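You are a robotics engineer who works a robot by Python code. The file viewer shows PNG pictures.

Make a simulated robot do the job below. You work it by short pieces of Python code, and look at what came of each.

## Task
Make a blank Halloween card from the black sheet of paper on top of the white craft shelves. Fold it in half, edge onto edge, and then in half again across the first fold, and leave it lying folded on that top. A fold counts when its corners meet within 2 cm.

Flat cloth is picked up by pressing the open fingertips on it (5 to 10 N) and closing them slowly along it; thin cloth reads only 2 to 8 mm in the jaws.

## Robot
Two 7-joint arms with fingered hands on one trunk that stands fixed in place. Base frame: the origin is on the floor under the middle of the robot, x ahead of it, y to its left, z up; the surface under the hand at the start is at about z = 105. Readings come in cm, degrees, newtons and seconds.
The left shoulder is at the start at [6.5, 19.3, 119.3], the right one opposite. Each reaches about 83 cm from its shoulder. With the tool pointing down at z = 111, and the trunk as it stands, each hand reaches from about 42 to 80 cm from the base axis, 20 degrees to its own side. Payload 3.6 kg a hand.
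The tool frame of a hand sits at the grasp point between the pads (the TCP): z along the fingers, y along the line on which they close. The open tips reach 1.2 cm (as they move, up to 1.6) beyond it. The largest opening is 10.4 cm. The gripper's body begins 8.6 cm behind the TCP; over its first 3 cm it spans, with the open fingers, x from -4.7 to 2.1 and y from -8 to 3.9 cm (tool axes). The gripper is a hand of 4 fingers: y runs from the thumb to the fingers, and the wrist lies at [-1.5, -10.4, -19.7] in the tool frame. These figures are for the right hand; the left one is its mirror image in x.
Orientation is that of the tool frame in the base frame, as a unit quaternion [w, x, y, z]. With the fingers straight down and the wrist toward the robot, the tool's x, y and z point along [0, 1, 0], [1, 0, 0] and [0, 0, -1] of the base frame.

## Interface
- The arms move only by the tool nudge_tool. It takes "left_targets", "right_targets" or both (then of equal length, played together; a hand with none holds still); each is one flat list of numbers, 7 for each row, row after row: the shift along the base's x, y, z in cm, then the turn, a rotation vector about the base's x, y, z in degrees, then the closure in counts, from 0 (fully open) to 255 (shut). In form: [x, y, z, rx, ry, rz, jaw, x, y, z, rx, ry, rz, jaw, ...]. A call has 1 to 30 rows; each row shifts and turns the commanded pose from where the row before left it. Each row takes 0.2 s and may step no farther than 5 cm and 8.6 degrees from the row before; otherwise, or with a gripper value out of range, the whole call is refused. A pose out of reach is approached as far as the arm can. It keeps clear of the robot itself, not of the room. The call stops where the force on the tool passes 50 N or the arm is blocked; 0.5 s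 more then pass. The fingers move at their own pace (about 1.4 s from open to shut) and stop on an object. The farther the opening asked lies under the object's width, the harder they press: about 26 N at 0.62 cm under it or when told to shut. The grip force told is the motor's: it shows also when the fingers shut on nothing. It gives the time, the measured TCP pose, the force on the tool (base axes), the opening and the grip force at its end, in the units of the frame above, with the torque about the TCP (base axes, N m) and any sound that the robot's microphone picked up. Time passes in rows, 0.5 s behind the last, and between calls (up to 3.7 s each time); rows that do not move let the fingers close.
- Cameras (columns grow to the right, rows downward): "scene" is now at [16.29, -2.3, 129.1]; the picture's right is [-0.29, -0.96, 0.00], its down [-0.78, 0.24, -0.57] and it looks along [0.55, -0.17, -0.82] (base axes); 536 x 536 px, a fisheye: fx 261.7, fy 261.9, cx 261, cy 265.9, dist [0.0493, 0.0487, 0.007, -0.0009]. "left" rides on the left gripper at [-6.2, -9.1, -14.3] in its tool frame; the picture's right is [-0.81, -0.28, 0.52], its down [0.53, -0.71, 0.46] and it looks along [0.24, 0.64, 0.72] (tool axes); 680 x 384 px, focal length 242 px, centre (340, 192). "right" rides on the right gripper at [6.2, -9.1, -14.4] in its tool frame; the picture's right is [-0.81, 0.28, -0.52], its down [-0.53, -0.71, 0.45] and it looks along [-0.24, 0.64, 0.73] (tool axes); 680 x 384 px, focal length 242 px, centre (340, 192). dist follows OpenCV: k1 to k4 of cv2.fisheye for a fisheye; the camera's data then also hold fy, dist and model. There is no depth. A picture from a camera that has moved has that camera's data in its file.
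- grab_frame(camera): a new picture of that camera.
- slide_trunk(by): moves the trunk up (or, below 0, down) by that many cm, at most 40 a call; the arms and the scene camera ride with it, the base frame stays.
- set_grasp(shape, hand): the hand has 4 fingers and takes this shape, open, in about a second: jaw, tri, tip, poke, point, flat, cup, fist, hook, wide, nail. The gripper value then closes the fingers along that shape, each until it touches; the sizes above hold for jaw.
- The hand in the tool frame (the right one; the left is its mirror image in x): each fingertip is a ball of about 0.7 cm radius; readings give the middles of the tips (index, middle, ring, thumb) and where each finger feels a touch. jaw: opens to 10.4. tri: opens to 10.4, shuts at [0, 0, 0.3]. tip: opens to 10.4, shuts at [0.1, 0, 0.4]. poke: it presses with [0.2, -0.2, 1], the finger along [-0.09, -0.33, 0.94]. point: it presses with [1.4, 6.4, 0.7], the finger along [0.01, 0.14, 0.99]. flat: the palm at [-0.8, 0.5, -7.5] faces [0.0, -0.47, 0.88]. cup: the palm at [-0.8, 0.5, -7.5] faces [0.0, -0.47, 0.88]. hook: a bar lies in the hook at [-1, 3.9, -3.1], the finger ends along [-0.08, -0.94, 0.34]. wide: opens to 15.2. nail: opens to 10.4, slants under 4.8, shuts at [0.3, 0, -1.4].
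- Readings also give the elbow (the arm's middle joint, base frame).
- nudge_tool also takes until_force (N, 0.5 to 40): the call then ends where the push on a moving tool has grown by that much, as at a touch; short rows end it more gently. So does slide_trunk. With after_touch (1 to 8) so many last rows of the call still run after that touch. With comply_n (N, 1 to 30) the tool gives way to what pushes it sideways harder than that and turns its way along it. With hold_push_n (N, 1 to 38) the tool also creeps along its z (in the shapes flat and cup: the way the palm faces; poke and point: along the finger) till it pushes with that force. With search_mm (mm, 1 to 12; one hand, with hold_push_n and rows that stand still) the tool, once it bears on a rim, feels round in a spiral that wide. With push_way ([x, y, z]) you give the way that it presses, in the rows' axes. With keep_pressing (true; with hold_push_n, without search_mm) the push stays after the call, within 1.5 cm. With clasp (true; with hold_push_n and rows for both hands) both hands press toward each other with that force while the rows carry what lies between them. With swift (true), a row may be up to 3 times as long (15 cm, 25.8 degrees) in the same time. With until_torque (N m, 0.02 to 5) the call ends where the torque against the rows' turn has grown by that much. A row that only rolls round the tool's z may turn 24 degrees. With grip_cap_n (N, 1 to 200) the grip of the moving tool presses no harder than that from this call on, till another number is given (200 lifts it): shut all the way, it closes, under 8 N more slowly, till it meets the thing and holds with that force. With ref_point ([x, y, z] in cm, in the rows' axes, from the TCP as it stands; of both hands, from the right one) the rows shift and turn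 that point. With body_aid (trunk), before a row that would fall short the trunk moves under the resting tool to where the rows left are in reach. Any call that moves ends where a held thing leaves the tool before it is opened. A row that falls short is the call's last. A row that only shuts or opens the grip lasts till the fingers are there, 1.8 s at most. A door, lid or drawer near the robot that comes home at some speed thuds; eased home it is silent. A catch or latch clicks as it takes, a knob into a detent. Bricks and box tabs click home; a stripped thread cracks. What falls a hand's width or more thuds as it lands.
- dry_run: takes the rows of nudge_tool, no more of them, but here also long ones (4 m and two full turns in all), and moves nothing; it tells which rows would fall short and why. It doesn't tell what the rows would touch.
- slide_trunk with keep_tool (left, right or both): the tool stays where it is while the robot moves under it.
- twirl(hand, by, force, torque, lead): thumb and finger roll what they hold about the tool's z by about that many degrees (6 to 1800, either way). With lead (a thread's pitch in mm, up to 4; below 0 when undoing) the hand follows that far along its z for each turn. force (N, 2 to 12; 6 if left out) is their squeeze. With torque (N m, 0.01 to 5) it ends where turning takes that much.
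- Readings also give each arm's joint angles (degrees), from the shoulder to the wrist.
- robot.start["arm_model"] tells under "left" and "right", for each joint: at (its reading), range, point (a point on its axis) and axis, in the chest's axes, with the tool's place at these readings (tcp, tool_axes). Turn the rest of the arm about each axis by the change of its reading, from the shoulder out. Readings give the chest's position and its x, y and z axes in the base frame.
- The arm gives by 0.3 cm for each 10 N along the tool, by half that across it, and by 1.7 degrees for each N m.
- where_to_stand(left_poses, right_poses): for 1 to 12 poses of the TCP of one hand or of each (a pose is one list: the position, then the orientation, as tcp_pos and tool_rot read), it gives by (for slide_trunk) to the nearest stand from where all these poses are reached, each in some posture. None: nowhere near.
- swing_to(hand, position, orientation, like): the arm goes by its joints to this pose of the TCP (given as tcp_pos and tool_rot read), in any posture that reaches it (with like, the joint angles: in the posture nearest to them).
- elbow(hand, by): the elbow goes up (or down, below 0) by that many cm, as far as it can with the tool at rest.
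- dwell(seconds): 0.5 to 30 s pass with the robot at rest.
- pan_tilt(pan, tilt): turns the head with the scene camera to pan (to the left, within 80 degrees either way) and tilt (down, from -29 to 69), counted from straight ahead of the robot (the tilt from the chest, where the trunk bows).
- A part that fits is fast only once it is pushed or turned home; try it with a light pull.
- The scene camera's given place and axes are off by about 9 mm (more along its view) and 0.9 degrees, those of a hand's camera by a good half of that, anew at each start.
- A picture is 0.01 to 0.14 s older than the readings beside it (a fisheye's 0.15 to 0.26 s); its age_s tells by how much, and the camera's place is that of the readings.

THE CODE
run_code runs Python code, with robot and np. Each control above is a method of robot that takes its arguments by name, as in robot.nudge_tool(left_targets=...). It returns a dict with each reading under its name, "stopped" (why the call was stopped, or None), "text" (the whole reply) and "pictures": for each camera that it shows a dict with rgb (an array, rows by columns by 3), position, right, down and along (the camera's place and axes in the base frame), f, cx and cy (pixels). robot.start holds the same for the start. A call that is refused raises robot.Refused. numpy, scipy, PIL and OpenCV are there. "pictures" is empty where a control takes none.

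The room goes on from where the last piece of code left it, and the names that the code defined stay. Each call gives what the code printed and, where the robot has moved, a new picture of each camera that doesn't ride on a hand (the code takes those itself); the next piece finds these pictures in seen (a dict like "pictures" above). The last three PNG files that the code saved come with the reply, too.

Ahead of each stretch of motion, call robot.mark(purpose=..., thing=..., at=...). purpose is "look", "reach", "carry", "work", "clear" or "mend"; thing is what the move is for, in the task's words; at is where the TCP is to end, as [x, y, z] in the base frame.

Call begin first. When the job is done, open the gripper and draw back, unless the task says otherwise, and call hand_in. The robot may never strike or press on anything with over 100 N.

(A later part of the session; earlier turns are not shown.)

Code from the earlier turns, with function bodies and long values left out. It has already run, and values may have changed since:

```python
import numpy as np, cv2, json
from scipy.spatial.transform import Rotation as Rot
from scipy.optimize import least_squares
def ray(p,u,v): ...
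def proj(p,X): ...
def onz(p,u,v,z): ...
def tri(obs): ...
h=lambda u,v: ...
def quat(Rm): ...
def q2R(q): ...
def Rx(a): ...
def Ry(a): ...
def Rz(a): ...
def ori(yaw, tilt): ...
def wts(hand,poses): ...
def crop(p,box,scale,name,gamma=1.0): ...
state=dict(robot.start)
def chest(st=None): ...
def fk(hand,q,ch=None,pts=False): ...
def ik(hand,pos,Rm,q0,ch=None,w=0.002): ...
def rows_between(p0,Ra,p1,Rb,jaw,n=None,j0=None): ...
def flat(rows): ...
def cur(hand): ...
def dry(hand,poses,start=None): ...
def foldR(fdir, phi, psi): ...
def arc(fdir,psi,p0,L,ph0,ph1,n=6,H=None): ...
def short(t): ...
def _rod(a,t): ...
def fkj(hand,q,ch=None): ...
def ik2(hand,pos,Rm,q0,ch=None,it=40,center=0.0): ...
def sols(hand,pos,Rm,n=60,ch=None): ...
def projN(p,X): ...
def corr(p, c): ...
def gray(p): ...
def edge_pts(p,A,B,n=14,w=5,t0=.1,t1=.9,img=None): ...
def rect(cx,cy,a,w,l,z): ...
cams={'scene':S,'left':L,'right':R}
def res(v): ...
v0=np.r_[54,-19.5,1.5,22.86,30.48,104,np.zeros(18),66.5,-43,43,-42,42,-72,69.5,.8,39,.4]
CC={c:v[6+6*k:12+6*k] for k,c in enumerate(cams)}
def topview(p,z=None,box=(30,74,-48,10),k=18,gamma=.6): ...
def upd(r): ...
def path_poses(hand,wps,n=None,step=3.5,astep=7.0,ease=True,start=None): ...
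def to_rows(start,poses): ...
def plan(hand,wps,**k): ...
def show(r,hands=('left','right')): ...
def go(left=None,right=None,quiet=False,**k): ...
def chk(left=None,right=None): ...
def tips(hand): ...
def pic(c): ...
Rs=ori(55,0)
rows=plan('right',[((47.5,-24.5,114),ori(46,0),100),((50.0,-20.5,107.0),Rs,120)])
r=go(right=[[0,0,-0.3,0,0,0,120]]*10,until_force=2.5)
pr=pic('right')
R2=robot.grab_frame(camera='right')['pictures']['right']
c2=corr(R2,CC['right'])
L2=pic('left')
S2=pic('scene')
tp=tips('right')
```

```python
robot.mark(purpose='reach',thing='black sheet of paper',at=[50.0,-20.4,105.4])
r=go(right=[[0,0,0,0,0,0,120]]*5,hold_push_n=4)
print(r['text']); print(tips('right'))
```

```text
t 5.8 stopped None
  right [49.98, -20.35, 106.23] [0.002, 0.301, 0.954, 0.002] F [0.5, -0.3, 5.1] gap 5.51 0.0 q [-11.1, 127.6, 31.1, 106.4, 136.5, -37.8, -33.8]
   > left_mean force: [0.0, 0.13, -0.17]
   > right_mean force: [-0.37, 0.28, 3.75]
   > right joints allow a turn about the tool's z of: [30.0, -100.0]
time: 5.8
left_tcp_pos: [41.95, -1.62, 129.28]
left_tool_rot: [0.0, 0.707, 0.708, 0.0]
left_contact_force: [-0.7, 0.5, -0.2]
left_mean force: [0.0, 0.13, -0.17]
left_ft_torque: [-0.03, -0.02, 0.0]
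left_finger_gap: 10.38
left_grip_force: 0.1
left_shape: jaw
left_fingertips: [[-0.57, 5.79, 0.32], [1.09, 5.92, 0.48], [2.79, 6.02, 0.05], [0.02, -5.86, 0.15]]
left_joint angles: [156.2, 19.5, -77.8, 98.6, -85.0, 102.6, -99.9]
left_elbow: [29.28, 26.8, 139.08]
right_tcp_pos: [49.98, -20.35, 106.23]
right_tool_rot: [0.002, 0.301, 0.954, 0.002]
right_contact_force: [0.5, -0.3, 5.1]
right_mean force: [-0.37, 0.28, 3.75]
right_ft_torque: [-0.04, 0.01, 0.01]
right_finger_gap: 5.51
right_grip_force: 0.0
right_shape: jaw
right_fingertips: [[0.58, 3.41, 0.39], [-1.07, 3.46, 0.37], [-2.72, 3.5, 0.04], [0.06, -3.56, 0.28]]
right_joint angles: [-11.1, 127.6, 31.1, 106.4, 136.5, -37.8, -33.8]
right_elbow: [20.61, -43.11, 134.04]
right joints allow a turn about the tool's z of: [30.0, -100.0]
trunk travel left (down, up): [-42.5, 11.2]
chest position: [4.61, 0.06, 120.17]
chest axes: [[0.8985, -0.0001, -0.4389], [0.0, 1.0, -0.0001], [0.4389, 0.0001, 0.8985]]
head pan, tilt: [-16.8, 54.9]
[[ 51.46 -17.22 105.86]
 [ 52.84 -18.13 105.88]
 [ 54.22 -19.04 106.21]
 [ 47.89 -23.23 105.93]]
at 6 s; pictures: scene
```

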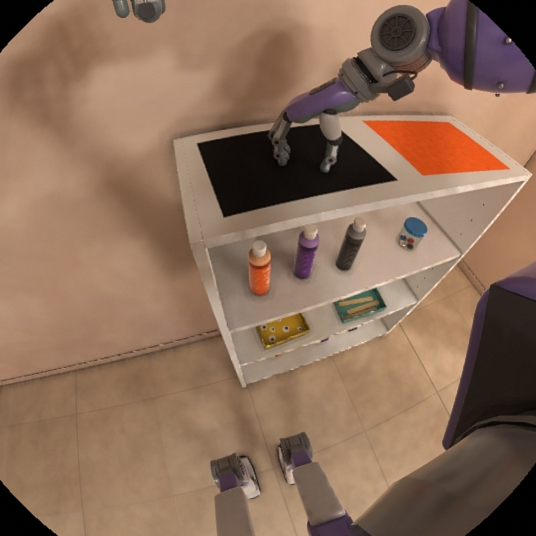

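```python
robot.mark(purpose='work',thing='black sheet of paper',at=[42.7,-20.4,106.2])
w=np.array([.3,.6,.8,1,1,1,1,1,1,.8,.6,.3]); w/=w.sum()
r=go(right=[[-7.3*a,0,0,0,0,-1.8*a,120] for a in w],hold_push_n=5)
print(tips('right'))
R3=pic('right'); crop(R3,(0,0,680,384),2,'r.png',.7)
L3=pic('left'); crop(L3,(340,40,680,384),3.5,'l.png',.7)
S3=pic('scene'); crop(S3,(170,60,460,270),4.5,'s.png',.7)
```

```text
t 8.6 stopped None
  right [42.73, -20.48, 106.19] [0.003, 0.315, 0.949, 0.002] F [1.1, -0.2, 5.7] gap 5.46 0.1 q [6.3, 121.0, 18.3, 123.8, 126.1, -35.0, -21.6]
   > right joints allow a turn about the tool's z of: [20.0, -180.0]
[[ 44.31 -17.4  105.82]
 [ 45.72 -18.35 105.86]
 [ 47.   -19.3  106.18]
 [ 40.67 -23.28 105.82]]
at 9 s; pictures: scene, r.png, l.png, s.png
```

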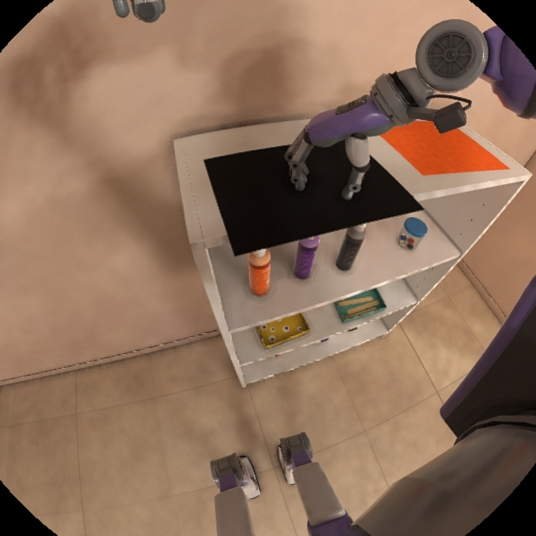

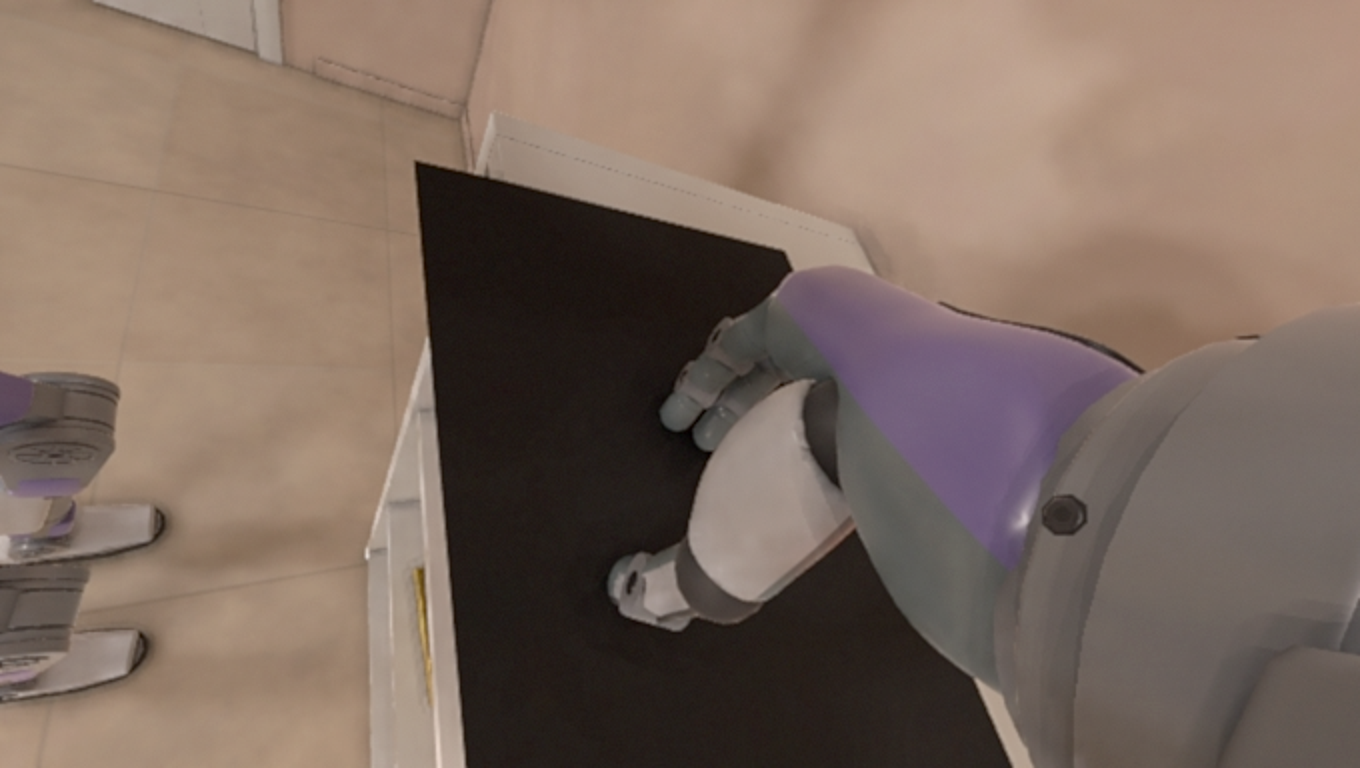

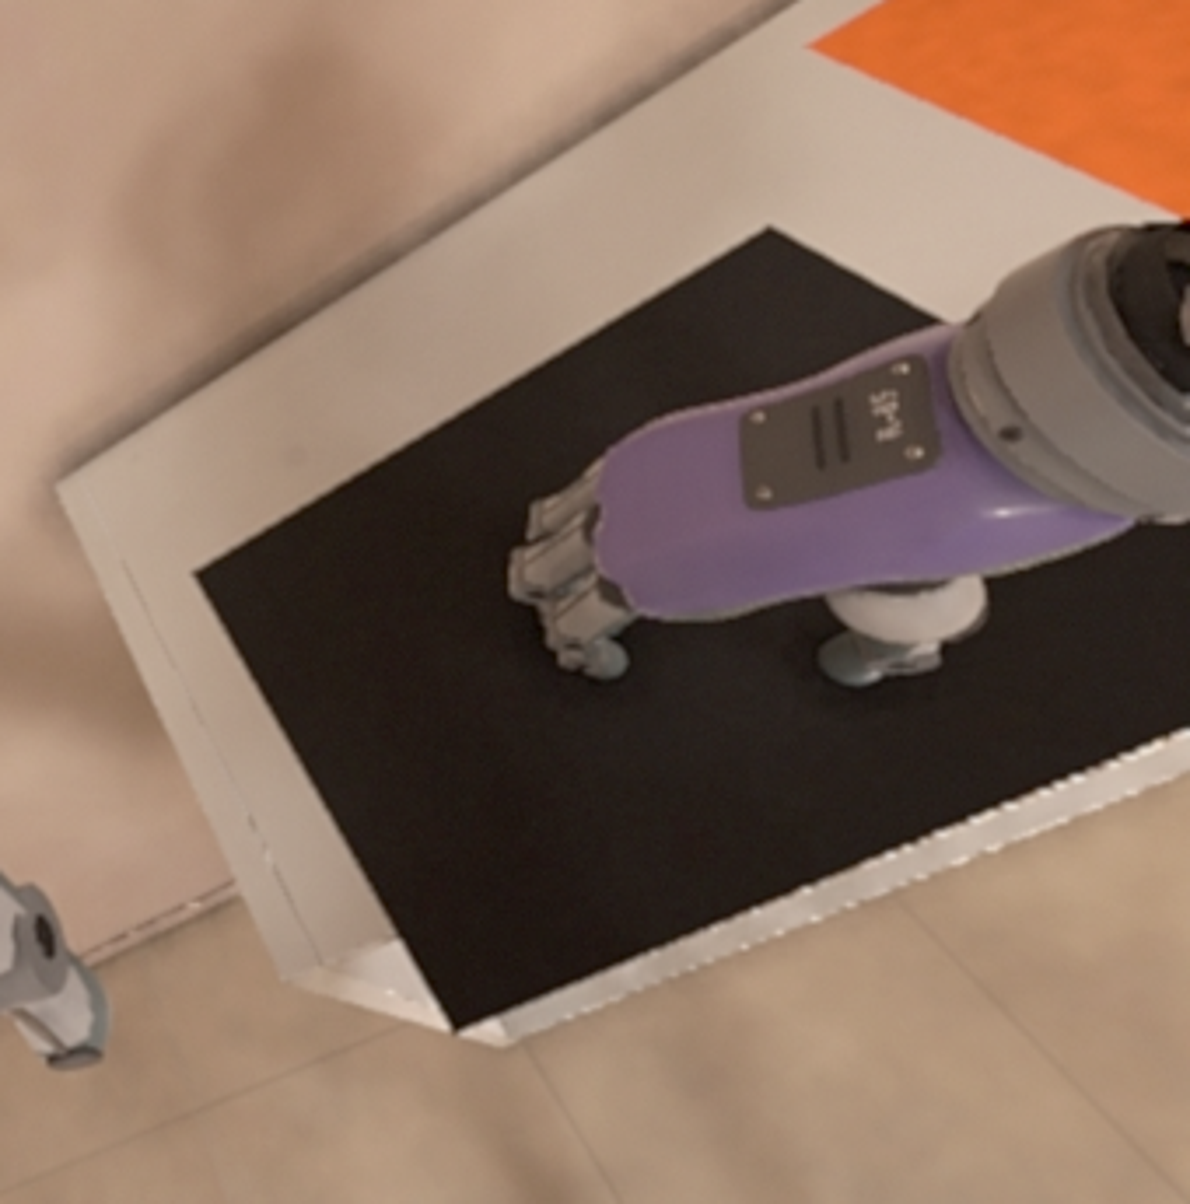

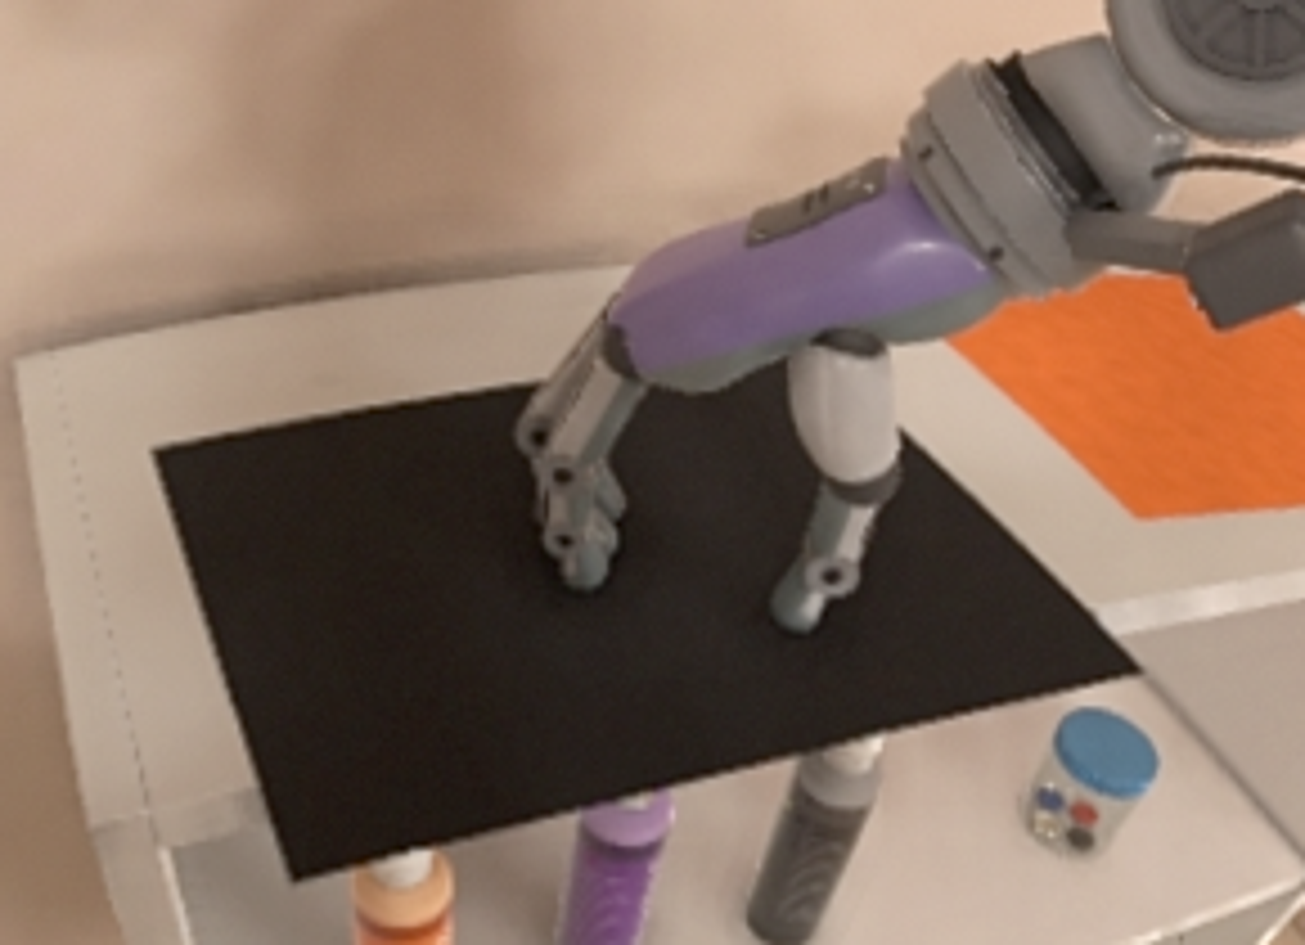

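```python
for z in (104.18,104.5):
    print(z)
    print(' R',onz(R3,*h(415,161),z),onz(R3,*h(785,250),z),onz(R3,*h(492,112),z),onz(R3,*h(853,228),z),onz(R3,*h(465,760),z))
    f=lambda u,v:(340+(u+.5)/3.5-.5,40+(v+.5)/3.5-.5)
    print(' L',onz(L3,*f(453,1033),z),onz(L3,*f(193,573),z),onz(L3,*f(770,225),z),onz(L3,*f(55,487),z),onz(L3,*f(283,975),z))
    f=lambda u,v:(170+(u+.5)/4.5-.5,60+(v+.5)/4.5-.5)
    print(' S',onz(S3,*f(293,882),z),onz(S3,*f(152,452),z),onz(S3,*f(1143,671),z))
from scipy.optimize import minimize
def elast(Ltot,grip,tgt,phi,Leg,th0=None,N=46,pinend=False):
    # s from the base's free end (x=0,z=0) going back (-x) to the grip; unit weight per length; B=Leg^3
    Lf=Ltot-grip; ds=Lf/N; B=Leg**3; K=3e4; KC=2e3
    def shape(th,z0): 
        return np.r_[0,np.cumsum(-np.cos(th)*ds)],z0+np.r_[0,np.cumsum(np.sin(th)*ds)]
    def Ef(v):
        th=v[:-1]; z0=v[-1]; x,z=shape(th,z0); t=np.r_[th,np.radians(phi)]; d=np.diff(t); wt=np.ones(N); wt[-1]=2
        pen=np.minimum(z,0)
        E=B/2*(wt*d*d).sum()/ds+ds*z.sum()+KC/2*(pen**2).sum()+K/2*((x[-1]-tgt[0])**2+(z[-1]-tgt[1])**2)+(KC/2*z0**2 if pinend else 0)
        gz=ds+KC*pen; gz[-1]+=K*(z[-1]-tgt[1]); cz=np.cumsum(gz[::-1])[::-1]
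        g=cz[1:]*np.cos(th)*ds+K*(x[-1]-tgt[0])*np.sin(th)*ds
        m=B*wt*d/ds; g-=m; g[1:]+=m[:-1]
        return E,np.r_[g,cz[0]+(KC*z0 if pinend else 0)]
    v0=th0 if th0 is not None else np.r_[np.linspace(0,1,N)**3*np.radians(phi),0]
    s=minimize(Ef,v0,jac=True,method='BFGS',options=dict(maxiter=3000,gtol=1e-3))
    x,z=shape(s.x[:-1],s.x[-1]); Fx=-K*(x[-1]-tgt[0]); Nn=-KC*np.minimum(z,0).sum()
    return s.x,x,z,Fx,Nn,np.abs(np.diff(s.x[:-1])).max()/ds
for Leg in (4.5,7):
  for ph1 in (130,150):
    v=None;print('Leg',Leg,'phi',ph1)
    for (x,z,ph) in [(-20.5,1,20),(-18.5,5,50),(-15,8.5,80),(-11,10.5,105),(-7,11,min(125,ph1)),(-4.5,9,ph1),(-3,6,ph1),(-2.3,4,ph1),(-2.2,2.4,ph1)]:
        v,X,Z,Fx,Nn,km=elast(22.86,2,(x,z),ph,Leg,v)
        print('  ',x,z,ph,'Fx %.1f N %.1f ratio %.2f rmin %.1f z0 %.1f xmin %.1f'%(Fx,Nn,Fx/max(Nn,1e-6),1/km,Z[0],X.min()))
```

```text
104.18
 R [ 34.97  -4.8  104.18] [ 57.93  -4.66 104.18] [ 38.66   0.1  104.18] [ 69.07   0.2  104.18] [ 35.   -26.32 104.18]
 L [ 35.26  -4.45 104.18] [ 58.1   -4.45 104.18] [ 58.24 -34.95 104.18] [ 68.93   0.47 104.18] [ 39.18   0.42 104.18]
 S [ 35.23  -4.59 104.18] [ 57.93  -4.43 104.18] [ 35.44 -35.04 104.18]
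104.5
 R [ 34.91  -5.18 104.5 ] [ 57.43  -5.04 104.5 ] [ 38.54  -0.37 104.5 ] [ 68.34  -0.28 104.5 ] [ 34.94 -26.27 104.5 ]
 L [ 35.24  -4.48 104.5 ] [ 57.89  -4.48 104.5 ] [ 58.03 -34.74 104.5 ] [ 68.64   0.4  104.5 ] [ 39.13   0.35 104.5 ]
 S [ 34.98  -4.56 104.5 ] [ 57.39  -4.4  104.5 ] [ 35.19 -34.61 104.5 ]
Leg 4.5 phi 130
   -20.5 1 20 Fx 29.0 N 23.5 ratio 1.24 rmin 6.8 z0 -0.0 xmin -20.5
   -18.5 5 50 Fx 13.3 N 23.3 ratio 0.57 rmin 4.1 z0 -0.0 xmin -18.5
   -15 8.5 80 Fx 4.1 N 16.3 ratio 0.25 rmin 4.5 z0 -0.0 xmin -15.0
   -11 10.5 105 Fx 3.5 N 14.8 ratio 0.24 rmin 4.1 z0 -0.0 xmin -12.2
   -7 11 125 Fx 4.0 N 15.4 ratio 0.26 rmin 3.5 z0 -0.0 xmin -10.6
   -4.5 9 130 Fx 4.5 N 20.4 ratio 0.22 rmin 2.5 z0 -0.0 xmin -10.4
   -3 6 130 Fx 2.7 N 26.1 ratio 0.10 rmin 1.8 z0 -0.0 xmin -10.6
   -2.3 4 130 Fx 0.4 N 28.8 ratio 0.01 rmin 1.6 z0 -0.0 xmin -10.5
   -2.2 2.4 130 Fx -2.0 N 30.6 ratio -0.07 rmin 1.4 z0 -0.0 xmin -10.4
Leg 4.5 phi 150
   -20.5 1 20 Fx 29.0 N 23.5 ratio 1.24 rmin 6.8 z0 -0.0 xmin -20.5
   -18.5 5 50 Fx 13.3 N 23.3 ratio 0.57 rmin 4.1 z0 -0.0 xmin -18.5
   -15 8.5 80 Fx 4.1 N 16.3 ratio 0.25 rmin 4.5 z0 -0.0 xmin -15.0
   -11 10.5 105 Fx 3.5 N 14.8 ratio 0.24 rmin 4.1 z0 -0.0 xmin -12.2
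   -7 11 125 Fx 4.0 N 15.4 ratio 0.26 rmin 3.5 z0 -0.0 xmin -10.6
   -4.5 9 150 Fx 4.1 N 18.3 ratio 0.22 rmin 2.8 z0 -0.0 xmin -10.4
   -3 6 150 Fx 3.0 N 24.0 ratio 0.13 rmin 2.0 z0 -0.0 xmin -10.6
   -2.3 4 150 Fx 1.0 N 26.8 ratio 0.04 rmin 1.7 z0 -0.0 xmin -10.5
   -2.2 2.4 150 Fx -1.0 N 28.8 ratio -0.04 rmin 1.5 z0 -0.0 xmin -10.5
Leg 7 phi 130
   -20.5 1 20 Fx 51.5 N 27.3 ratio 1.89 rmin 11.4 z0 -0.0 xmin -20.5
   -18.5 5 50 Fx 58.8 N 50.5 ratio 1.16 rmin 4.1 z0 -0.0 xmin -18.5
   -15 8.5 80 Fx 19.7 N 30.8 ratio 0.64 rmin 4.7 z0 -0.0 xmin -15.0
   -11 10.5 105 Fx 12.0 N 26.6 ratio 0.45 rmin 4.4 z0 -0.0 xmin -12.3
   -7 11 125 Fx 9.7 N 27.2 ratio 0.36 rmin 3.9 z0 -0.0 xmin -10.7
   -4.5 9 130 Fx 9.6 N 39.9 ratio 0.24 rmin 2.8 z0 -0.0 xmin -10.5
   -3 6 130 Fx 3.3 N 56.6 ratio 0.06 rmin 2.0 z0 -0.0 xmin -10.5
   -2.3 4 130 Fx -4.6 N 64.6 ratio -0.07 rmin 1.7 z0 -0.0 xmin -10.4
   -2.2 2.4 130 Fx -12.9 N 70.4 ratio -0.18 rmin 1.5 z0 -0.0 xmin -10.3
Leg 7 phi 150
   -20.5 1 20 Fx 51.5 N 27.3 ratio 1.89 rmin 11.4 z0 -0.0 xmin -20.5
   -18.5 5 50 Fx 58.8 N 50.5 ratio 1.16 rmin 4.1 z0 -0.0 xmin -18.5
   -15 8.5 80 Fx 19.7 N 30.8 ratio 0.64 rmin 4.7 z0 -0.0 xmin -15.0
   -11 10.5 105 Fx 12.0 N 26.6 ratio 0.45 rmin 4.4 z0 -0.0 xmin -12.3
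   -7 11 125 Fx 9.7 N 27.2 ratio 0.36 rmin 3.9 z0 -0.0 xmin -10.7
   -4.5 9 150 Fx 7.5 N 32.8 ratio 0.23 rmin 3.1 z0 -0.0 xmin -10.4
   -3 6 150 Fx 3.6 N 49.1 ratio 0.07 rmin 2.2 z0 -0.0 xmin -10.5
   -2.3 4 150 Fx -2.8 N 57.5 ratio -0.05 rmin 1.8 z0 -0.0 xmin -10.4
   -2.2 2.4 150 Fx -9.6 N 63.7 ratio -0.15 rmin 1.6 z0 -0.0 xmin -10.4
at 9 s; pictures: none, as the robot has not moved
```

```python
fl=lambda u,v:(340+(u+.5)/3.5-.5,40+(v+.5)/3.5-.5); fs=lambda u,v:(170+(u+.5)/4.5-.5,60+(v+.5)/4.5-.5)
p,Q=cur('right')
for nm,o in {'index':[(R3,*h(676,414)),(L3,*fl(606,660)),(S3,*fs(585,570))],'thumb':[(R3,*h(628,580)),(L3,*fl(845,660)),(S3,*fs(797,610))]}.items():
    X,e=tri(o); print(nm,X,e,Q.T@(X-p))
from scipy.optimize import brentq
def natx(Ltot,grip,z,ph,Leg,x0,v=None):
    x=x0
    for i in range(8):
        v,X,Z,F,Nn,km=elast(Ltot,grip,(x,z),ph,Leg,v)
        v2,_,_,F2,_,_=elast(Ltot,grip,(x+.1,z),ph,Leg,v)
        dx=np.clip(-F/((F2-F)/.1),-1,1); x+=dx
        if abs(dx)<.02: break
    return x,v,Nn,(F2-F)/.1,km
for Leg in (5,7,9):
    v=None;x=-20.6;o=[]
    for z,ph in [(1.5,22),(3.5,42),(5.5,62),(7,82),(8,102),(8.3,120),(8,135),(7,145),(6,145),(5,145),(4,145),(3.2,145),(2.4,145)]:
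        x,v,Nn,k,km=natx(22.86,2,z,ph,Leg,x,v); o.append('(%.1f,%.1f,%d|%.1f)'%(x,z,ph,0.2*Nn/k))
    print(Leg,' '.join(o))
```

```text
index [ 44.39 -17.   104.74] [0.15, 0.04, 0.17] [0.75 3.77 1.47]
thumb [ 40.66 -23.05 104.65] [0.27, 0.18, 0.18] [ 0.13 -3.3   1.53]
5 (-20.6,1.5,22|0.0) (-19.9,3.5,42|0.0) (-18.6,5.5,62|0.1) (-17.1,7.0,82|0.3) (-15.5,8.0,102|0.5) (-14.2,8.3,120|0.7) (-13.5,8.0,135|0.9) (-13.7,7.0,145|1.0) (-14.7,6.0,145|0.8) (-15.7,5.0,145|0.6) (-16.7,4.0,145|0.4) (-17.5,3.2,145|0.3) (-18.4,2.4,145|0.2)
7 (-20.7,1.5,22|0.0) (-20.0,3.5,42|0.0) (-18.8,5.5,62|0.1) (-17.4,7.0,82|0.1) (-15.8,8.0,102|0.2) (-14.4,8.3,120|0.4) (-13.5,8.0,135|0.6) (-13.7,7.0,145|0.6) (-14.7,6.0,145|0.5) (-15.7,5.0,145|0.4) (-16.7,4.0,145|0.3) (-17.5,3.2,145|0.2) (-18.3,2.4,145|0.2)
9 (-13.2,1.5,22|-4.3) (-7.2,3.5,42|13.2) (-7.2,5.5,62|21.9) (-0.7,7.0,82|-19.6) (-2.4,8.0,102|-25.3) (-1.5,8.3,120|-8.5) (0.7,8.0,135|-8.9) (4.0,7.0,145|-5.3) (6.5,6.0,145|-7.8) (6.5,5.0,145|-10.7) (6.5,4.0,145|30.6) (8.5,3.2,145|-59.6) (6.5,2.4,145|22.8)
at 9 s; pictures: none, as the robot has not moved
```

```python
# raw copies of the later pictures (undo the correction)
def uncorr(q,c):
    B2=np.stack([q['right'],q['down'],q['along']],1); B=B2@Rot.from_rotvec(np.radians(c[3:6])).as_matrix().T
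    p=dict(q); p['position']=q['position']-B@c[:3]; p['right'],p['down'],p['along']=B.T; return p
R3r,L3r,S3r=uncorr(R3,CC['right']),uncorr(L3,CC['left']),uncorr(S3,CC['scene'])
pT,QT=cur('right')
obsP={ # name: list of (cam,pic,uv)
'aNL':[('right',R2,h(414,159))],'aFL':[('right',R2,h(786,249))],
'tNL':[('right',R2,h(326,53)),('right',R3r,h(492,112))],'tFL':[('right',R2,h(806,213)),('right',R3r,h(853,228))],
'bNL':[('right',R3r,h(415,161)),('left',L3r,fl(453,1033)),('scene',S3r,fs(293,882))],
'bFL':[('right',R3r,h(785,250)),('left',L3r,fl(193,573)),('scene',S3r,fs(152,452))],
'bFR':[('left',L3r,fl(770,225))],'bNR':[('scene',S3r,fs(1143,671))],
'index':[('right',R3r,h(678,410)),('left',L3r,fl(606,659)),('scene',S3r,fs(585,567))],
'thumb':[('right',R3r,h(630,580)),('left',L3r,fl(846,659)),('scene',S3r,fs(797,607))]}
def res2(v):
    r=list(res(v[:34])); A=rect(*v[:6]); B=rect(v[34],v[35],v[36],v[3],v[4],v[5])
    X={'aFL':A[0],'aNL':A[3],'bFL':B[0],'bFR':B[1],'bNR':B[2],'bNL':B[3],'tFL':np.r_[v[30:32],v[5]],'tNL':np.r_[v[32:34],v[5]],
       'index':pT+QT@np.array([.58,3.41,v[37]]),'thumb':pT+QT@np.array([.06,-3.45,v[37]-.05])}
    ci={'scene':0,'left':1,'right':2}
    for k,o in obsP.items():
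        for c,p,u in o: r+=list((projN(corr(p,v[6+6*ci[c]:12+6*ci[c]]),X[k])-u)/(1.5 if k in('index','thumb') else 1))
    r+=[(v[3]-22.86)/.05,(v[4]-30.48)/.05,(v[5]-(pT[2]-v[37]-.75))/.12,(v[37]-.7)/.25]
    return np.array(r)
s2=least_squares(res2,np.r_[v0[:6],np.zeros(18),v0[24:],46.7,-19.7,0,.7]); w=s2.x
print(w[:6],w[6:24].reshape(3,6),w[24:34].reshape(-1,2),w[34:],np.sqrt(np.mean(s2.fun**2)))
print(np.array(rect(w[34],w[35],w[36],w[3],w[4],w[5])))
CC={c:w[6+6*k:12+6*k] for k,c in enumerate(cams)}; ZT=w[5]
for Leg in (5,7.5):
    print('Leg',Leg)
    v=None
    for z in (12,9,6,4,2.5):
        o=[]
        for x in (-7,-5.5,-4,-3,-2):
            v,X,Z,Fx,Nn,km=elast(22.86,2,(x,z),145,Leg,v); o.append('%5.2f'%(Fx/Nn))
        print(z,o)
```

```text
[ 54.05 -20.02   1.66  22.85  30.48 104.39] [[ 0.01  0.1  -0.12  0.33  0.38  1.05]
 [ 0.35 -0.36 -0.35  0.19  0.13 -0.2 ]
 [ 0.28 -0.11  0.17  0.04  0.03 -0.03]] [[ 66.15 -43.65]
 [ 43.31 -42.35]
 [ 41.63 -72.88]
 [ 69.22  -0.06]
 [ 39.08  -0.11]] [ 46.81 -20.13   0.22   0.95] 0.3577246952691117
[[ 58.17  -4.85 104.39]
 [ 58.29 -35.33 104.39]
 [ 35.44 -35.42 104.39]
 [ 35.32  -4.94 104.39]]
Leg 5
12 [' 0.20', ' 0.26', ' 0.29', ' 0.30', ' 0.30']
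9 [' 0.23', ' 0.23', ' 0.23', ' 0.22', ' 0.22']
6 [' 0.14', ' 0.13', ' 0.12', ' 0.11', ' 0.11']
4 [' 0.03', ' 0.02', ' 0.01', ' 0.01', ' 0.01']
2.5 ['-0.08', '-0.08', '-0.07', '-0.07', '-0.07']
Leg 7.5
12 [' 0.22', ' 0.29', ' 0.31', ' 0.31', ' 0.31']
9 [' 0.26', ' 0.25', ' 0.23', ' 0.21', ' 0.20']
6 [' 0.13', ' 0.10', ' 0.08', ' 0.06', ' 0.05']
4 ['-0.01', '-0.03', '-0.05', '-0.06', '-0.07']
2.5 ['-0.14', '-0.15', '-0.16', '-0.17', '-0.17']
at 9 s; pictures: none, as the robot has not moved
```

```python
np.set_printoptions(precision=1,suppress=True,linewidth=160)
Rh=ori(-90,12)
for q,P in sols('left',(56.5,-5,114),Rh,n=80): print(q,'elbow',P[3],'wrist',P[5])
def follow(hand,W,q,center=.3,ch=None):
    for p,Q in W:
        q,e,P=ik2(hand,np.array(p,float),Q,q,ch,center=center); print(np.array(p),q,'e %.1f'%e,'elbow',P[3],'wrist',P[5])
    return q
W=[((56.5,-5,114),Rh),((57,-8,106),Rh),((47.5,-12,106),ori(-90,12)),((47.5,-28,106),ori(-90,12)),((50,-5,106),ori(-90,0)),((50,5,108),foldR(-90,45,30)),((50,2,105.5),foldR(-90,18,30))]+arc(-90,30,(46,8,107),25,30,140)
for q0 in ([110,30,-60,60,110,-60,-60],):
    follow('left',W,np.array(q0,float)); print()
```

```text
[  98.9   -2.5  -16.8   64.5   67.5 -104.5  -42.5] elbow [ 37.   17.1 112.8] wrist [ 58.    9.3 131.1]
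[127.9  20.2 -88.1  64.6 133.2 -65.7 -49.5] elbow [ 36.   27.4 125.6] wrist [ 58.    9.3 131.1]
[ 142.4   17.2 -116.4   64.6  163.2  -57.7  -64.1] elbow [ 34.4  26.1 131.7] wrist [ 58.    9.3 131.1]
[ 153.5    8.2 -142.7   64.5 -164.   -57.6  -82. ] elbow [ 32.5  22.  136.4] wrist [ 58.    9.3 131.1]
[103.3   6.7 -34.1  64.6 -95.3  93.8 140.2] elbow [ 37.4  21.4 114.8] wrist [ 58.    9.3 131.1]
[127.2  20.2 -86.5  64.6 -48.2  66.3 131.1] elbow [ 36.1  27.4 125.3] wrist [ 58.    9.3 131.1]
[ 150.5   11.6 -134.6   64.6    5.6   56.7  103.6] elbow [ 33.1  23.6 135.1] wrist [ 58.    9.3 131.1]
[ 56.5  -5.  114. ] [116.4  17.6 -65.3  64.5 112.5 -76.  -42.5] e 0.0 elbow [ 37.   26.2 120.7] wrist [ 58.    9.3 131.1]
[ 57  -8 106] [108.4  14.7 -67.3  64.7 107.9 -69.2 -45.4] e 0.0 elbow [ 37.2  24.6 116.3] wrist [ 58.5   6.3 123.1]
[ 47.5 -12.  106. ] [107.1  19.8 -71.   91.7  99.7 -60.2 -23. ] e 0.0 elbow [ 36.5  27.3 115.5] wrist [ 49.    2.3 123.1]
[ 47.5 -28.  106. ] [111.   -8.5 -74.   63.9  95.6 -56.7 -23.2] e 0.0 elbow [ 36.8  11.9 117.4] wrist [ 49.  -13.7 123.1]
[ 50  -5 106] [112.   22.7 -72.2  86.9 101.9 -72.8 -27.3] e 0.0 elbow [ 36.3  28.8 118.1] wrist [ 51.5   5.4 125.7]
[ 50   5 108] [ 71.   57.8 -46.4 117.9 118.6 -23.8 -66.3] e 0.0 elbow [ 20.9  44.6 107.7] wrist [ 41.4  25.  113.2]
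[ 50.    2.  105.5] [ 41.6  31.3 -21.8 109.2 135.8 -32.7 -96.3] e 0.0 elbow [16.3 34.6 93.8] wrist [ 41.4  22.2 101.1]
[ 46.   8. 107.] [ 36.7  48.5 -14.4 121.  131.6 -32.4 -84.3] e 0.0 elbow [13.1 42.2 99. ] wrist [ 37.4  28.7 106.9]
[ 46.    5.6 113.2] [ 83.2  64.9 -48.6 128.2 103.6 -28.1 -40.6] e 0.0 elbow [ 20.3  46.6 112.7] wrist [ 37.4  24.8 120.8]
[ 46.   -0.6 117.1] [111.7  44.7 -59.7 123.4  84.4 -56.9 -14. ] e 0.0 elbow [ 30.4  39.5 118.9] wrist [ 37.4  14.3 131.4]
[ 46.   -8.4 117.4] [126.7  19.5 -69.6 107.5  81.8 -76.7 -10.2] e 0.0 elbow [ 36.   27.2 125.9] wrist [ 37.4   0.2 136.2]
[ 46.  -14.6 114.1] [133.9  -3.4 -80.6  85.9  83.4 -87.4 -15.6] e 0.0 elbow [ 35.7  14.6 129.3] wrist [ 37.4 -13.8 134.7]
[ 46.  -17.  108.5] [133.7 -22.6 -92.4  64.2  84.5 -95.7 -25.7] e 0.0 elbow [ 32.8   4.6 127.6] wrist [ 37.4 -24.  128. ]
at 9 s; pictures: none, as the robot has not moved
```

```python
qa=np.array(state['left_joint angles'])
for tp,TQ in [((56.5,-5,114),Rh),((50,2,120),ori(-90,12)),((47,8,122),ori(-80,15))]:
    qb,e,P=ik2('left',np.array(tp,float),TQ,np.array([116,25,-65,80,112,-70,-35.]))
    print(tp,qb,e)
    for t in np.linspace(0,1,9):
        p,Q,P,J=fkj('left',qa+(qb-qa)*t); print('   tcp',p,'finger',p+Q@[1,6,1.5],'thumb',p+Q@[0,-6,1.5],'cam',p+Q@[-6.2,-9.1,-14.3],'wrist',P[5])
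print(fkj('right',np.array(state['right_joint angles']))[2])
```

```text
(56.5, -5, 114) [116.9  17.8 -66.4  64.6 113.4 -75.4 -42.7] 0.012629703723371404
   tcp [ 41.9  -1.6 129.5] finger [ 47.9  -0.6 128. ] thumb [ 35.9  -1.6 128. ] cam [ 32.8  -7.8 143.8] wrist [ 31.5  -0.1 149.2]
   tcp [ 35.2 -11.4 129.9] finger [ 39.8 -12.5 125.8] thumb [ 29.2 -10.7 131.1] cam [ 33.7  -8.7 147.6] wrist [ 35.    0.7 148.7]
   tcp [ 31.3 -17.7 138.9] finger [ 33.4 -21.  134.1] thumb [ 26.7 -15.9 142.6] cam [ 38.4  -7.1 151.7] wrist [ 38.7   1.5 147.7]
   tcp [ 36.3 -18.5 150.8] finger [ 36.1 -23.6 147.1] thumb [ 34.2 -15.3 155.6] cam [ 46.4  -3.7 152.2] wrist [ 42.3   2.5 146.2]
   tcp [ 49.5 -14.8 156.3] finger [ 48.5 -20.8 155. ] thumb [ 50.  -10.2 160.4] cam [ 54.2   0.1 147.2] wrist [ 45.9   3.7 144.2]
   tcp [ 63.8  -9.6 150.5] finger [ 63.5 -15.9 151.2] thumb [ 65.9  -4.1 152.4] cam [ 58.1   2.7 138.7] wrist [ 49.3   4.9 141.7]
   tcp [ 70.9  -6.2 136.1] finger [ 71.9 -12.3 137.4] thumb [ 73.   -0.4 135.5] cam [ 57.    3.9 130.6] wrist [ 52.5   6.3 138.7]
   tcp [ 67.3  -5.4 121.4] finger [ 69.  -11.4 122.1] thumb [ 68.3   0.3 119.2] cam [ 53.2   4.8 126.4] wrist [ 55.5   7.8 135.1]
   tcp [ 56.5  -5.  114. ] finger [ 57.5 -11.2 113.8] thumb [ 56.5   0.6 111.3] cam [ 50.3   6.9 126.1] wrist [ 58.    9.3 131.1]
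(50, 2, 120) [119.9  32.8 -61.9  83.8 118.4 -79.6 -32.7] 0.011639493822782489
   tcp [ 41.9  -1.6 129.5] finger [ 47.9  -0.6 128. ] thumb [ 35.9  -1.6 128. ] cam [ 32.8  -7.8 143.8] wrist [ 31.5  -0.1 149.2]
   tcp [ 34.4 -10.7 130.1] finger [ 39.  -11.8 126.1] thumb [ 28.4 -10.  131.4] cam [ 32.9  -7.8 147.9] wrist [ 34.2   1.6 148.8]
   tcp [ 29.5 -15.9 139.6] finger [ 31.5 -19.3 134.8] thumb [ 24.9 -14.1 143.4] cam [ 36.8  -5.2 152.2] wrist [ 37.    3.4 148.1]
   tcp [ 33.4 -15.6 152. ] finger [ 33.  -20.7 148.3] thumb [ 31.5 -12.3 156.8] cam [ 43.9  -0.9 152.9] wrist [ 39.7   5.3 147. ]
   tcp [ 45.4 -11.  158.2] finger [ 44. -17. 157.] thumb [ 46.4  -6.3 162.1] cam [ 50.6   3.4 148.5] wrist [ 42.4   7.3 145.7]
   tcp [ 58.7  -5.5 153.3] finger [ 57.9 -11.6 154.5] thumb [ 61.2   0.  154.8] cam [ 53.4   6.4 140.8] wrist [ 44.9   9.4 144. ]
   tcp [ 65.1  -1.9 140.2] finger [ 65.9  -7.8 142.1] thumb [ 67.4   3.8 139. ] cam [ 51.5   8.3 134.1] wrist [ 47.3  11.7 142. ]
   tcp [ 61.1  -0.3 126.8] finger [ 62.8  -6.2 127.8] thumb [ 62.    5.3 124.1] cam [ 47.1  10.3 131.2] wrist [ 49.5  13.9 139.7]
   tcp [ 50.   2. 120.] finger [ 51.   -4.2 119.8] thumb [ 50.    7.6 117.3] cam [ 43.8  13.9 132.1] wrist [ 51.5  16.3 137.1]
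(47, 8, 122) [119.5  47.4 -58.5  97.6 119.4 -75.5 -22.9] 0.0014569864390288313
   tcp [ 41.9  -1.6 129.5] finger [ 47.9  -0.6 128. ] thumb [ 35.9  -1.6 128. ] cam [ 32.8  -7.8 143.8] wrist [ 31.5  -0.1 149.2]
   tcp [ 34.2  -9.7 130.1] finger [ 38.8 -10.7 126. ] thumb [ 28.2  -9.1 131.4] cam [ 32.7  -6.8 147.9] wrist [ 33.9   2.6 148.8]
   tcp [ 28.9 -13.9 139.4] finger [ 30.9 -17.1 134.4] thumb [ 24.3 -12.2 143.3] cam [ 36.2  -3.3 152. ] wrist [ 36.2   5.4 148.1]
   tcp [ 31.8 -12.6 151.6] finger [ 31.2 -17.6 147.8] thumb [ 30.1  -9.4 156.6] cam [ 42.6   1.8 152.6] wrist [ 38.4   8.3 147. ]
   tcp [ 42.6  -7.2 158.2] finger [ 40.8 -13.1 157.1] thumb [ 43.9  -2.6 162.1] cam [ 48.4   6.8 148.3] wrist [ 40.4  11.2 145.7]
   tcp [ 55.   -0.9 154.5] finger [ 53.8  -6.9 156. ] thumb [ 57.9   4.4 155.5] cam [ 50.4  10.4 141.2] wrist [ 42.2  14.2 144.1]
   tcp [ 61.3   3.4 142.5] finger [ 62.   -2.3 145.1] thumb [ 63.7   8.8 140.7] cam [ 47.9  12.8 135. ] wrist [ 43.7  17.2 142.3]
   tcp [ 57.9   5.5 129.5] finger [ 60.   -0.  131.3] thumb [ 58.4  10.7 126.2] cam [ 43.   15.4 132.4] wrist [ 44.9  20.2 140.4]
   tcp [ 47.   8. 122.] finger [ 49.1   2.1 122.1] thumb [ 46.1  13.3 119. ] cam [ 38.7  19.2 133.5] wrist [ 45.8  23.2 138.4]
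[[  6.4 -12.4 119.3]
 [  6.4 -19.2 119.3]
 [  8.  -27.2 123.8]
 [ 14.7 -45.5 134.2]
 [ 23.4 -41.7 132.3]
 [ 37.5 -29.7 125.9]
 [ 39.5 -27.  121.5]]
at 9 s; pictures: none, as the robot has not moved
```

```python
def full(t): return t.split('\n')[0][:260]
for yaw in (-45,-60,-75):
  for tilt in (0,20):
    Q=ori(yaw,tilt)
    W=[((50,0,120),ori(yaw*.7,tilt*.7)),((57,-7,110),Q),((57,-7,106),Q),((48,-10,112),Q),((47.5,-12,106),Q),((47.5,-27,106),Q),((47.5,-8,106),Q)]
    print(yaw,tilt,full(dry('left',W)))
Q=ori(-55,15)
for psi in (30,45,60):
    W=[((50,0,120),ori(-40,10)),((47.5,-8,106),Q),((50,2,110),foldR(-90,55,psi)),((51,2,105.5),foldR(-90,18,psi))]+arc(-90,psi,(47,8,107),25,30,140)
    print(psi,full(dry('left',W)))
    follow('left',W,qa)
```

```text
-45 0 left hand would fall short: row 6 (row 6: the arm would meet the other arm; short by 0.5 cm and 0.0 degrees; another posture of the arm reaches the last pose; with body_aid the robot looks for a place from which the rows are in reach)
-45 20 every row is in reach
-60 0 left hand would fall short: row 2, 3 (row 2: joint 7 at its end (1 is at the shoulder); short by 2.6 cm and 3.0 degrees; another posture of the arm reaches the last pose; with body_aid the robot looks for a place from which the rows are in reach)
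-60 20 every row is in reach
-75 0 left hand would fall short: row 2, 3, 4, 5, 6, 7 (row 2: joint 7 at its end (1 is at the shoulder); short by 9.8 cm and 16.0 degrees; another posture of the arm reaches the last pose; with body_aid the robot looks for a place from which the rows are in reach)
-75 20 left hand would fall short: row 2, 3, 4, 5, 7 (row 2: joint 7 at its end (1 is at the shoulder); short by 9.0 cm and 15.0 degrees; another posture of the arm reaches the last pose; with body_aid the robot looks for a place from which the rows are in reach)
30 left hand would fall short: row 7, 8, 9, 10 (row 7: joint 1, 5 at its end (1 is at the shoulder); short by 3.1 cm and 9.0 degrees; no clear posture reaches the last pose from here; it does with the tool turned by [-9.0, -3.0, -12.0] degrees about the base axes
[ 50   0 120] [ 132.9   36.8  -75.8  108.6  -96.5   69.8 -142.4] e 0.0 elbow [ 31.8  35.7 127.7] wrist [ 40.5  10.  137.6]
[ 47.5  -8.  106. ] [ 117.1   32.4  -85.3  116.6 -117.    50.3 -140.5] e 0.0 elbow [ 34.3  33.6 120. ] wrist [ 40.    5.3 122.4]
[ 50   2 110] [ 145.4   53.2 -127.3  120.1 -123.    -8.9 -164.6] e 0.0 elbow [ 25.2  42.9 127.8] wrist [ 41.4  20.8 118.6]
[ 51.    2.  105.5] [  84.8   54.7  -84.3  106.9 -130.2  -36.1 -171.9] e 0.0 elbow [ 24.   43.1 108.9] wrist [ 42.4  22.2 101.1]
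[ 47.   8. 107.] [  93.4   71.3  -88.3  118.9 -141.9  -28.9 -159.5] e 0.0 elbow [ 18.2  47.9 114.5] wrist [ 38.4  28.7 106.9]
[ 47.    5.6 113.2] [ 150.9   64.5 -127.6  126.  -158.2  -10.5 -128.9] e 0.0 elbow [ 20.2  46.5 126.7] wrist [ 38.4  24.8 120.8]
[ 47.   -0.6 117.1] [ 170.    32.3 -142.8  122.5 -158.2   -8.2 -106.3] e 7.9 elbow [ 24.4  34.5 140. ] wrist [ 39.5  14.3 125.8]
[ 47.   -8.4 117.4] [ 170.    -0.8 -142.1  109.7 -164.   -20.8  -75.8] e 17.8 elbow [ 26.6  17.1 143.1] wrist [ 40.3  -0.1 124.3]
[ 47.  -14.6 114.1] [ 170.   -23.  -145.5   84.1 -164.   -41.8  -63.9] e 15.1 elbow [ 24.9   5.6 140.6] wrist [ 43.3 -11.4 126.1]
[ 47.  -17.  108.5] [ 170.   -23.  -147.    59.5 -164.   -62.2  -62.6] e 17.1 elbow [ 24.9   5.7 140.6] wrist [ 47.1 -12.7 137.8]
45 left hand would fall short: row 9, 10 (row 9: joint 1, 7 at its end (1 is at the shoulder); short by 7.3 cm and 23.0 degrees; the last pose is in reach with the trunk moved by -5.0 cm; with body_aid the robot looks for a place from which the rows are in reach)
[ 50   0 120] [ 132.9   36.8  -75.8  108.6  -96.5   69.8 -142.4] e 0.0 elbow [ 31.8  35.7 127.7] wrist [ 40.5  10.  137.6]
[ 47.5  -8.  106. ] [ 117.1   32.4  -85.3  116.6 -117.    50.3 -140.5] e 0.0 elbow [ 34.3  33.6 120. ] wrist [ 40.    5.3 122.4]
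[ 50   2 110] [ 104.1   60.3  -82.7  129.7 -155.5   15.8 -156.1] e 0.0 elbow [ 24.1  45.  115.9] wrist [ 37.1  19.2 116.3]
[ 51.    2.  105.5] [  44.6   40.9  -37.4  115.5 -162.8  -13.7 -164.5] e 0.0 elbow [16.5 38.4 96.6] wrist [ 38.1  19.5 100.2]
[ 47.   8. 107.] [  40.8   61.3  -32.2  127.8 -158.2  -10.4 -163. ] e 0.0 elbow [ 13.   46.  104.1] wrist [ 34.1  26.2 105.5]
[ 47.    5.6 113.2] [  98.8   70.4  -72.5  136.  -137.9   13.  -169.2] e 0.0 elbow [ 19.2  47.8 116.2] wrist [ 34.1  23.1 118.6]
[ 47.   -0.6 117.1] [ 139.    50.5  -94.8  132.  -120.    35.5 -172. ] e 0.0 elbow [ 26.9  41.5 127.7] wrist [ 34.1  13.5 128.7]
[ 47.   -8.4 117.4] [ 161.4   21.2 -109.   117.  -100.8   40.4 -172. ] e 1.4 elbow [ 28.2  28.  140. ] wrist [ 34.1   0.4 133.4]
[ 47.  -14.6 114.1] [ 154.7   -1.7 -103.    96.8  -91.2   61.4 -172. ] e 6.8 elbow [ 31.1  15.5 138.2] wrist [ 34.1 -12.6 132.3]
[ 47.  -17.  108.5] [ 146.2  -20.7 -105.3   77.2  -90.5   78.2 -172. ] e 11.5 elbow [ 31.2   5.7 132.8] wrist [ 34.2 -22.4 126.2]
60 left hand would fall short: row 3, 4, 5, 6, 9, 10 (row 3: joint 5, 7 at its end (1 is at the shoulder); short by 0.5 cm and 3.0 degrees; another posture of the arm reaches the last pose; with body_aid the robot looks for a place from which the rows are in reac
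[ 50   0 120] [ 132.9   36.8  -75.8  108.6  -96.5   69.8 -142.4] e 0.0 elbow [ 31.8  35.7 127.7] wrist [ 40.5  10.  137.6]
[ 47.5  -8.  106. ] [ 117.1   32.4  -85.3  116.6 -117.    50.3 -140.5] e 0.0 elbow [ 34.3  33.6 120. ] wrist [ 40.    5.3 122.4]
[ 50   2 110] [  68.    50.8  -49.8  135.9 -164.    30.5 -172. ] e 1.7 elbow [ 22.2  42.1 104.6] wrist [ 33.6  16.9 113.2]
[ 51.    2.  105.5] [  31.6   25.7  -26.4  120.5 -164.    -5.6 -172. ] e 4.6 elbow [11.8 31.7 91. ] wrist [34.7 15.9 99.1]
[ 47.   8. 107.] [  25.2   44.4  -18.5  133.5 -164.    -0.1 -172. ] e 2.5 elbow [ 8.9 40.5 96.3] wrist [ 30.7  22.9 103.6]
[ 47.    5.6 113.2] [  61.8   59.7  -39.   143.2 -161.5   28.  -170.8] e 0.0 elbow [ 18.4  45.3 106.6] wrist [ 30.7  20.7 115.5]
[ 47.   -0.6 117.1] [ 114.3   48.5  -74.2  140.6 -145.    52.7 -171.8] e 0.0 elbow [ 29.2  40.8 119.4] wrist [ 30.7  12.5 125. ]
[ 47.   -8.4 117.4] [ 143.2   24.4  -93.9  126.7 -128.8   60.3 -172. ] e 0.0 elbow [ 32.9  29.6 132.6] wrist [ 30.7   0.9 129.6]
[ 47.  -14.6 114.1] [ 170.    -5.6 -117.2  108.8 -103.6   43.3 -172. ] e 1.4 elbow [ 25.6  13.7 143.4] wrist [ 30.8 -10.6 128.6]
[ 47.  -17.  108.5] [ 162.5  -21.9 -117.1   92.7  -91.1   57.6 -172. ] e 8.8 elbow [ 26.7   5.3 138.6] wrist [ 30.6 -19.2 123.6]
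at 9 s; pictures: scene
```

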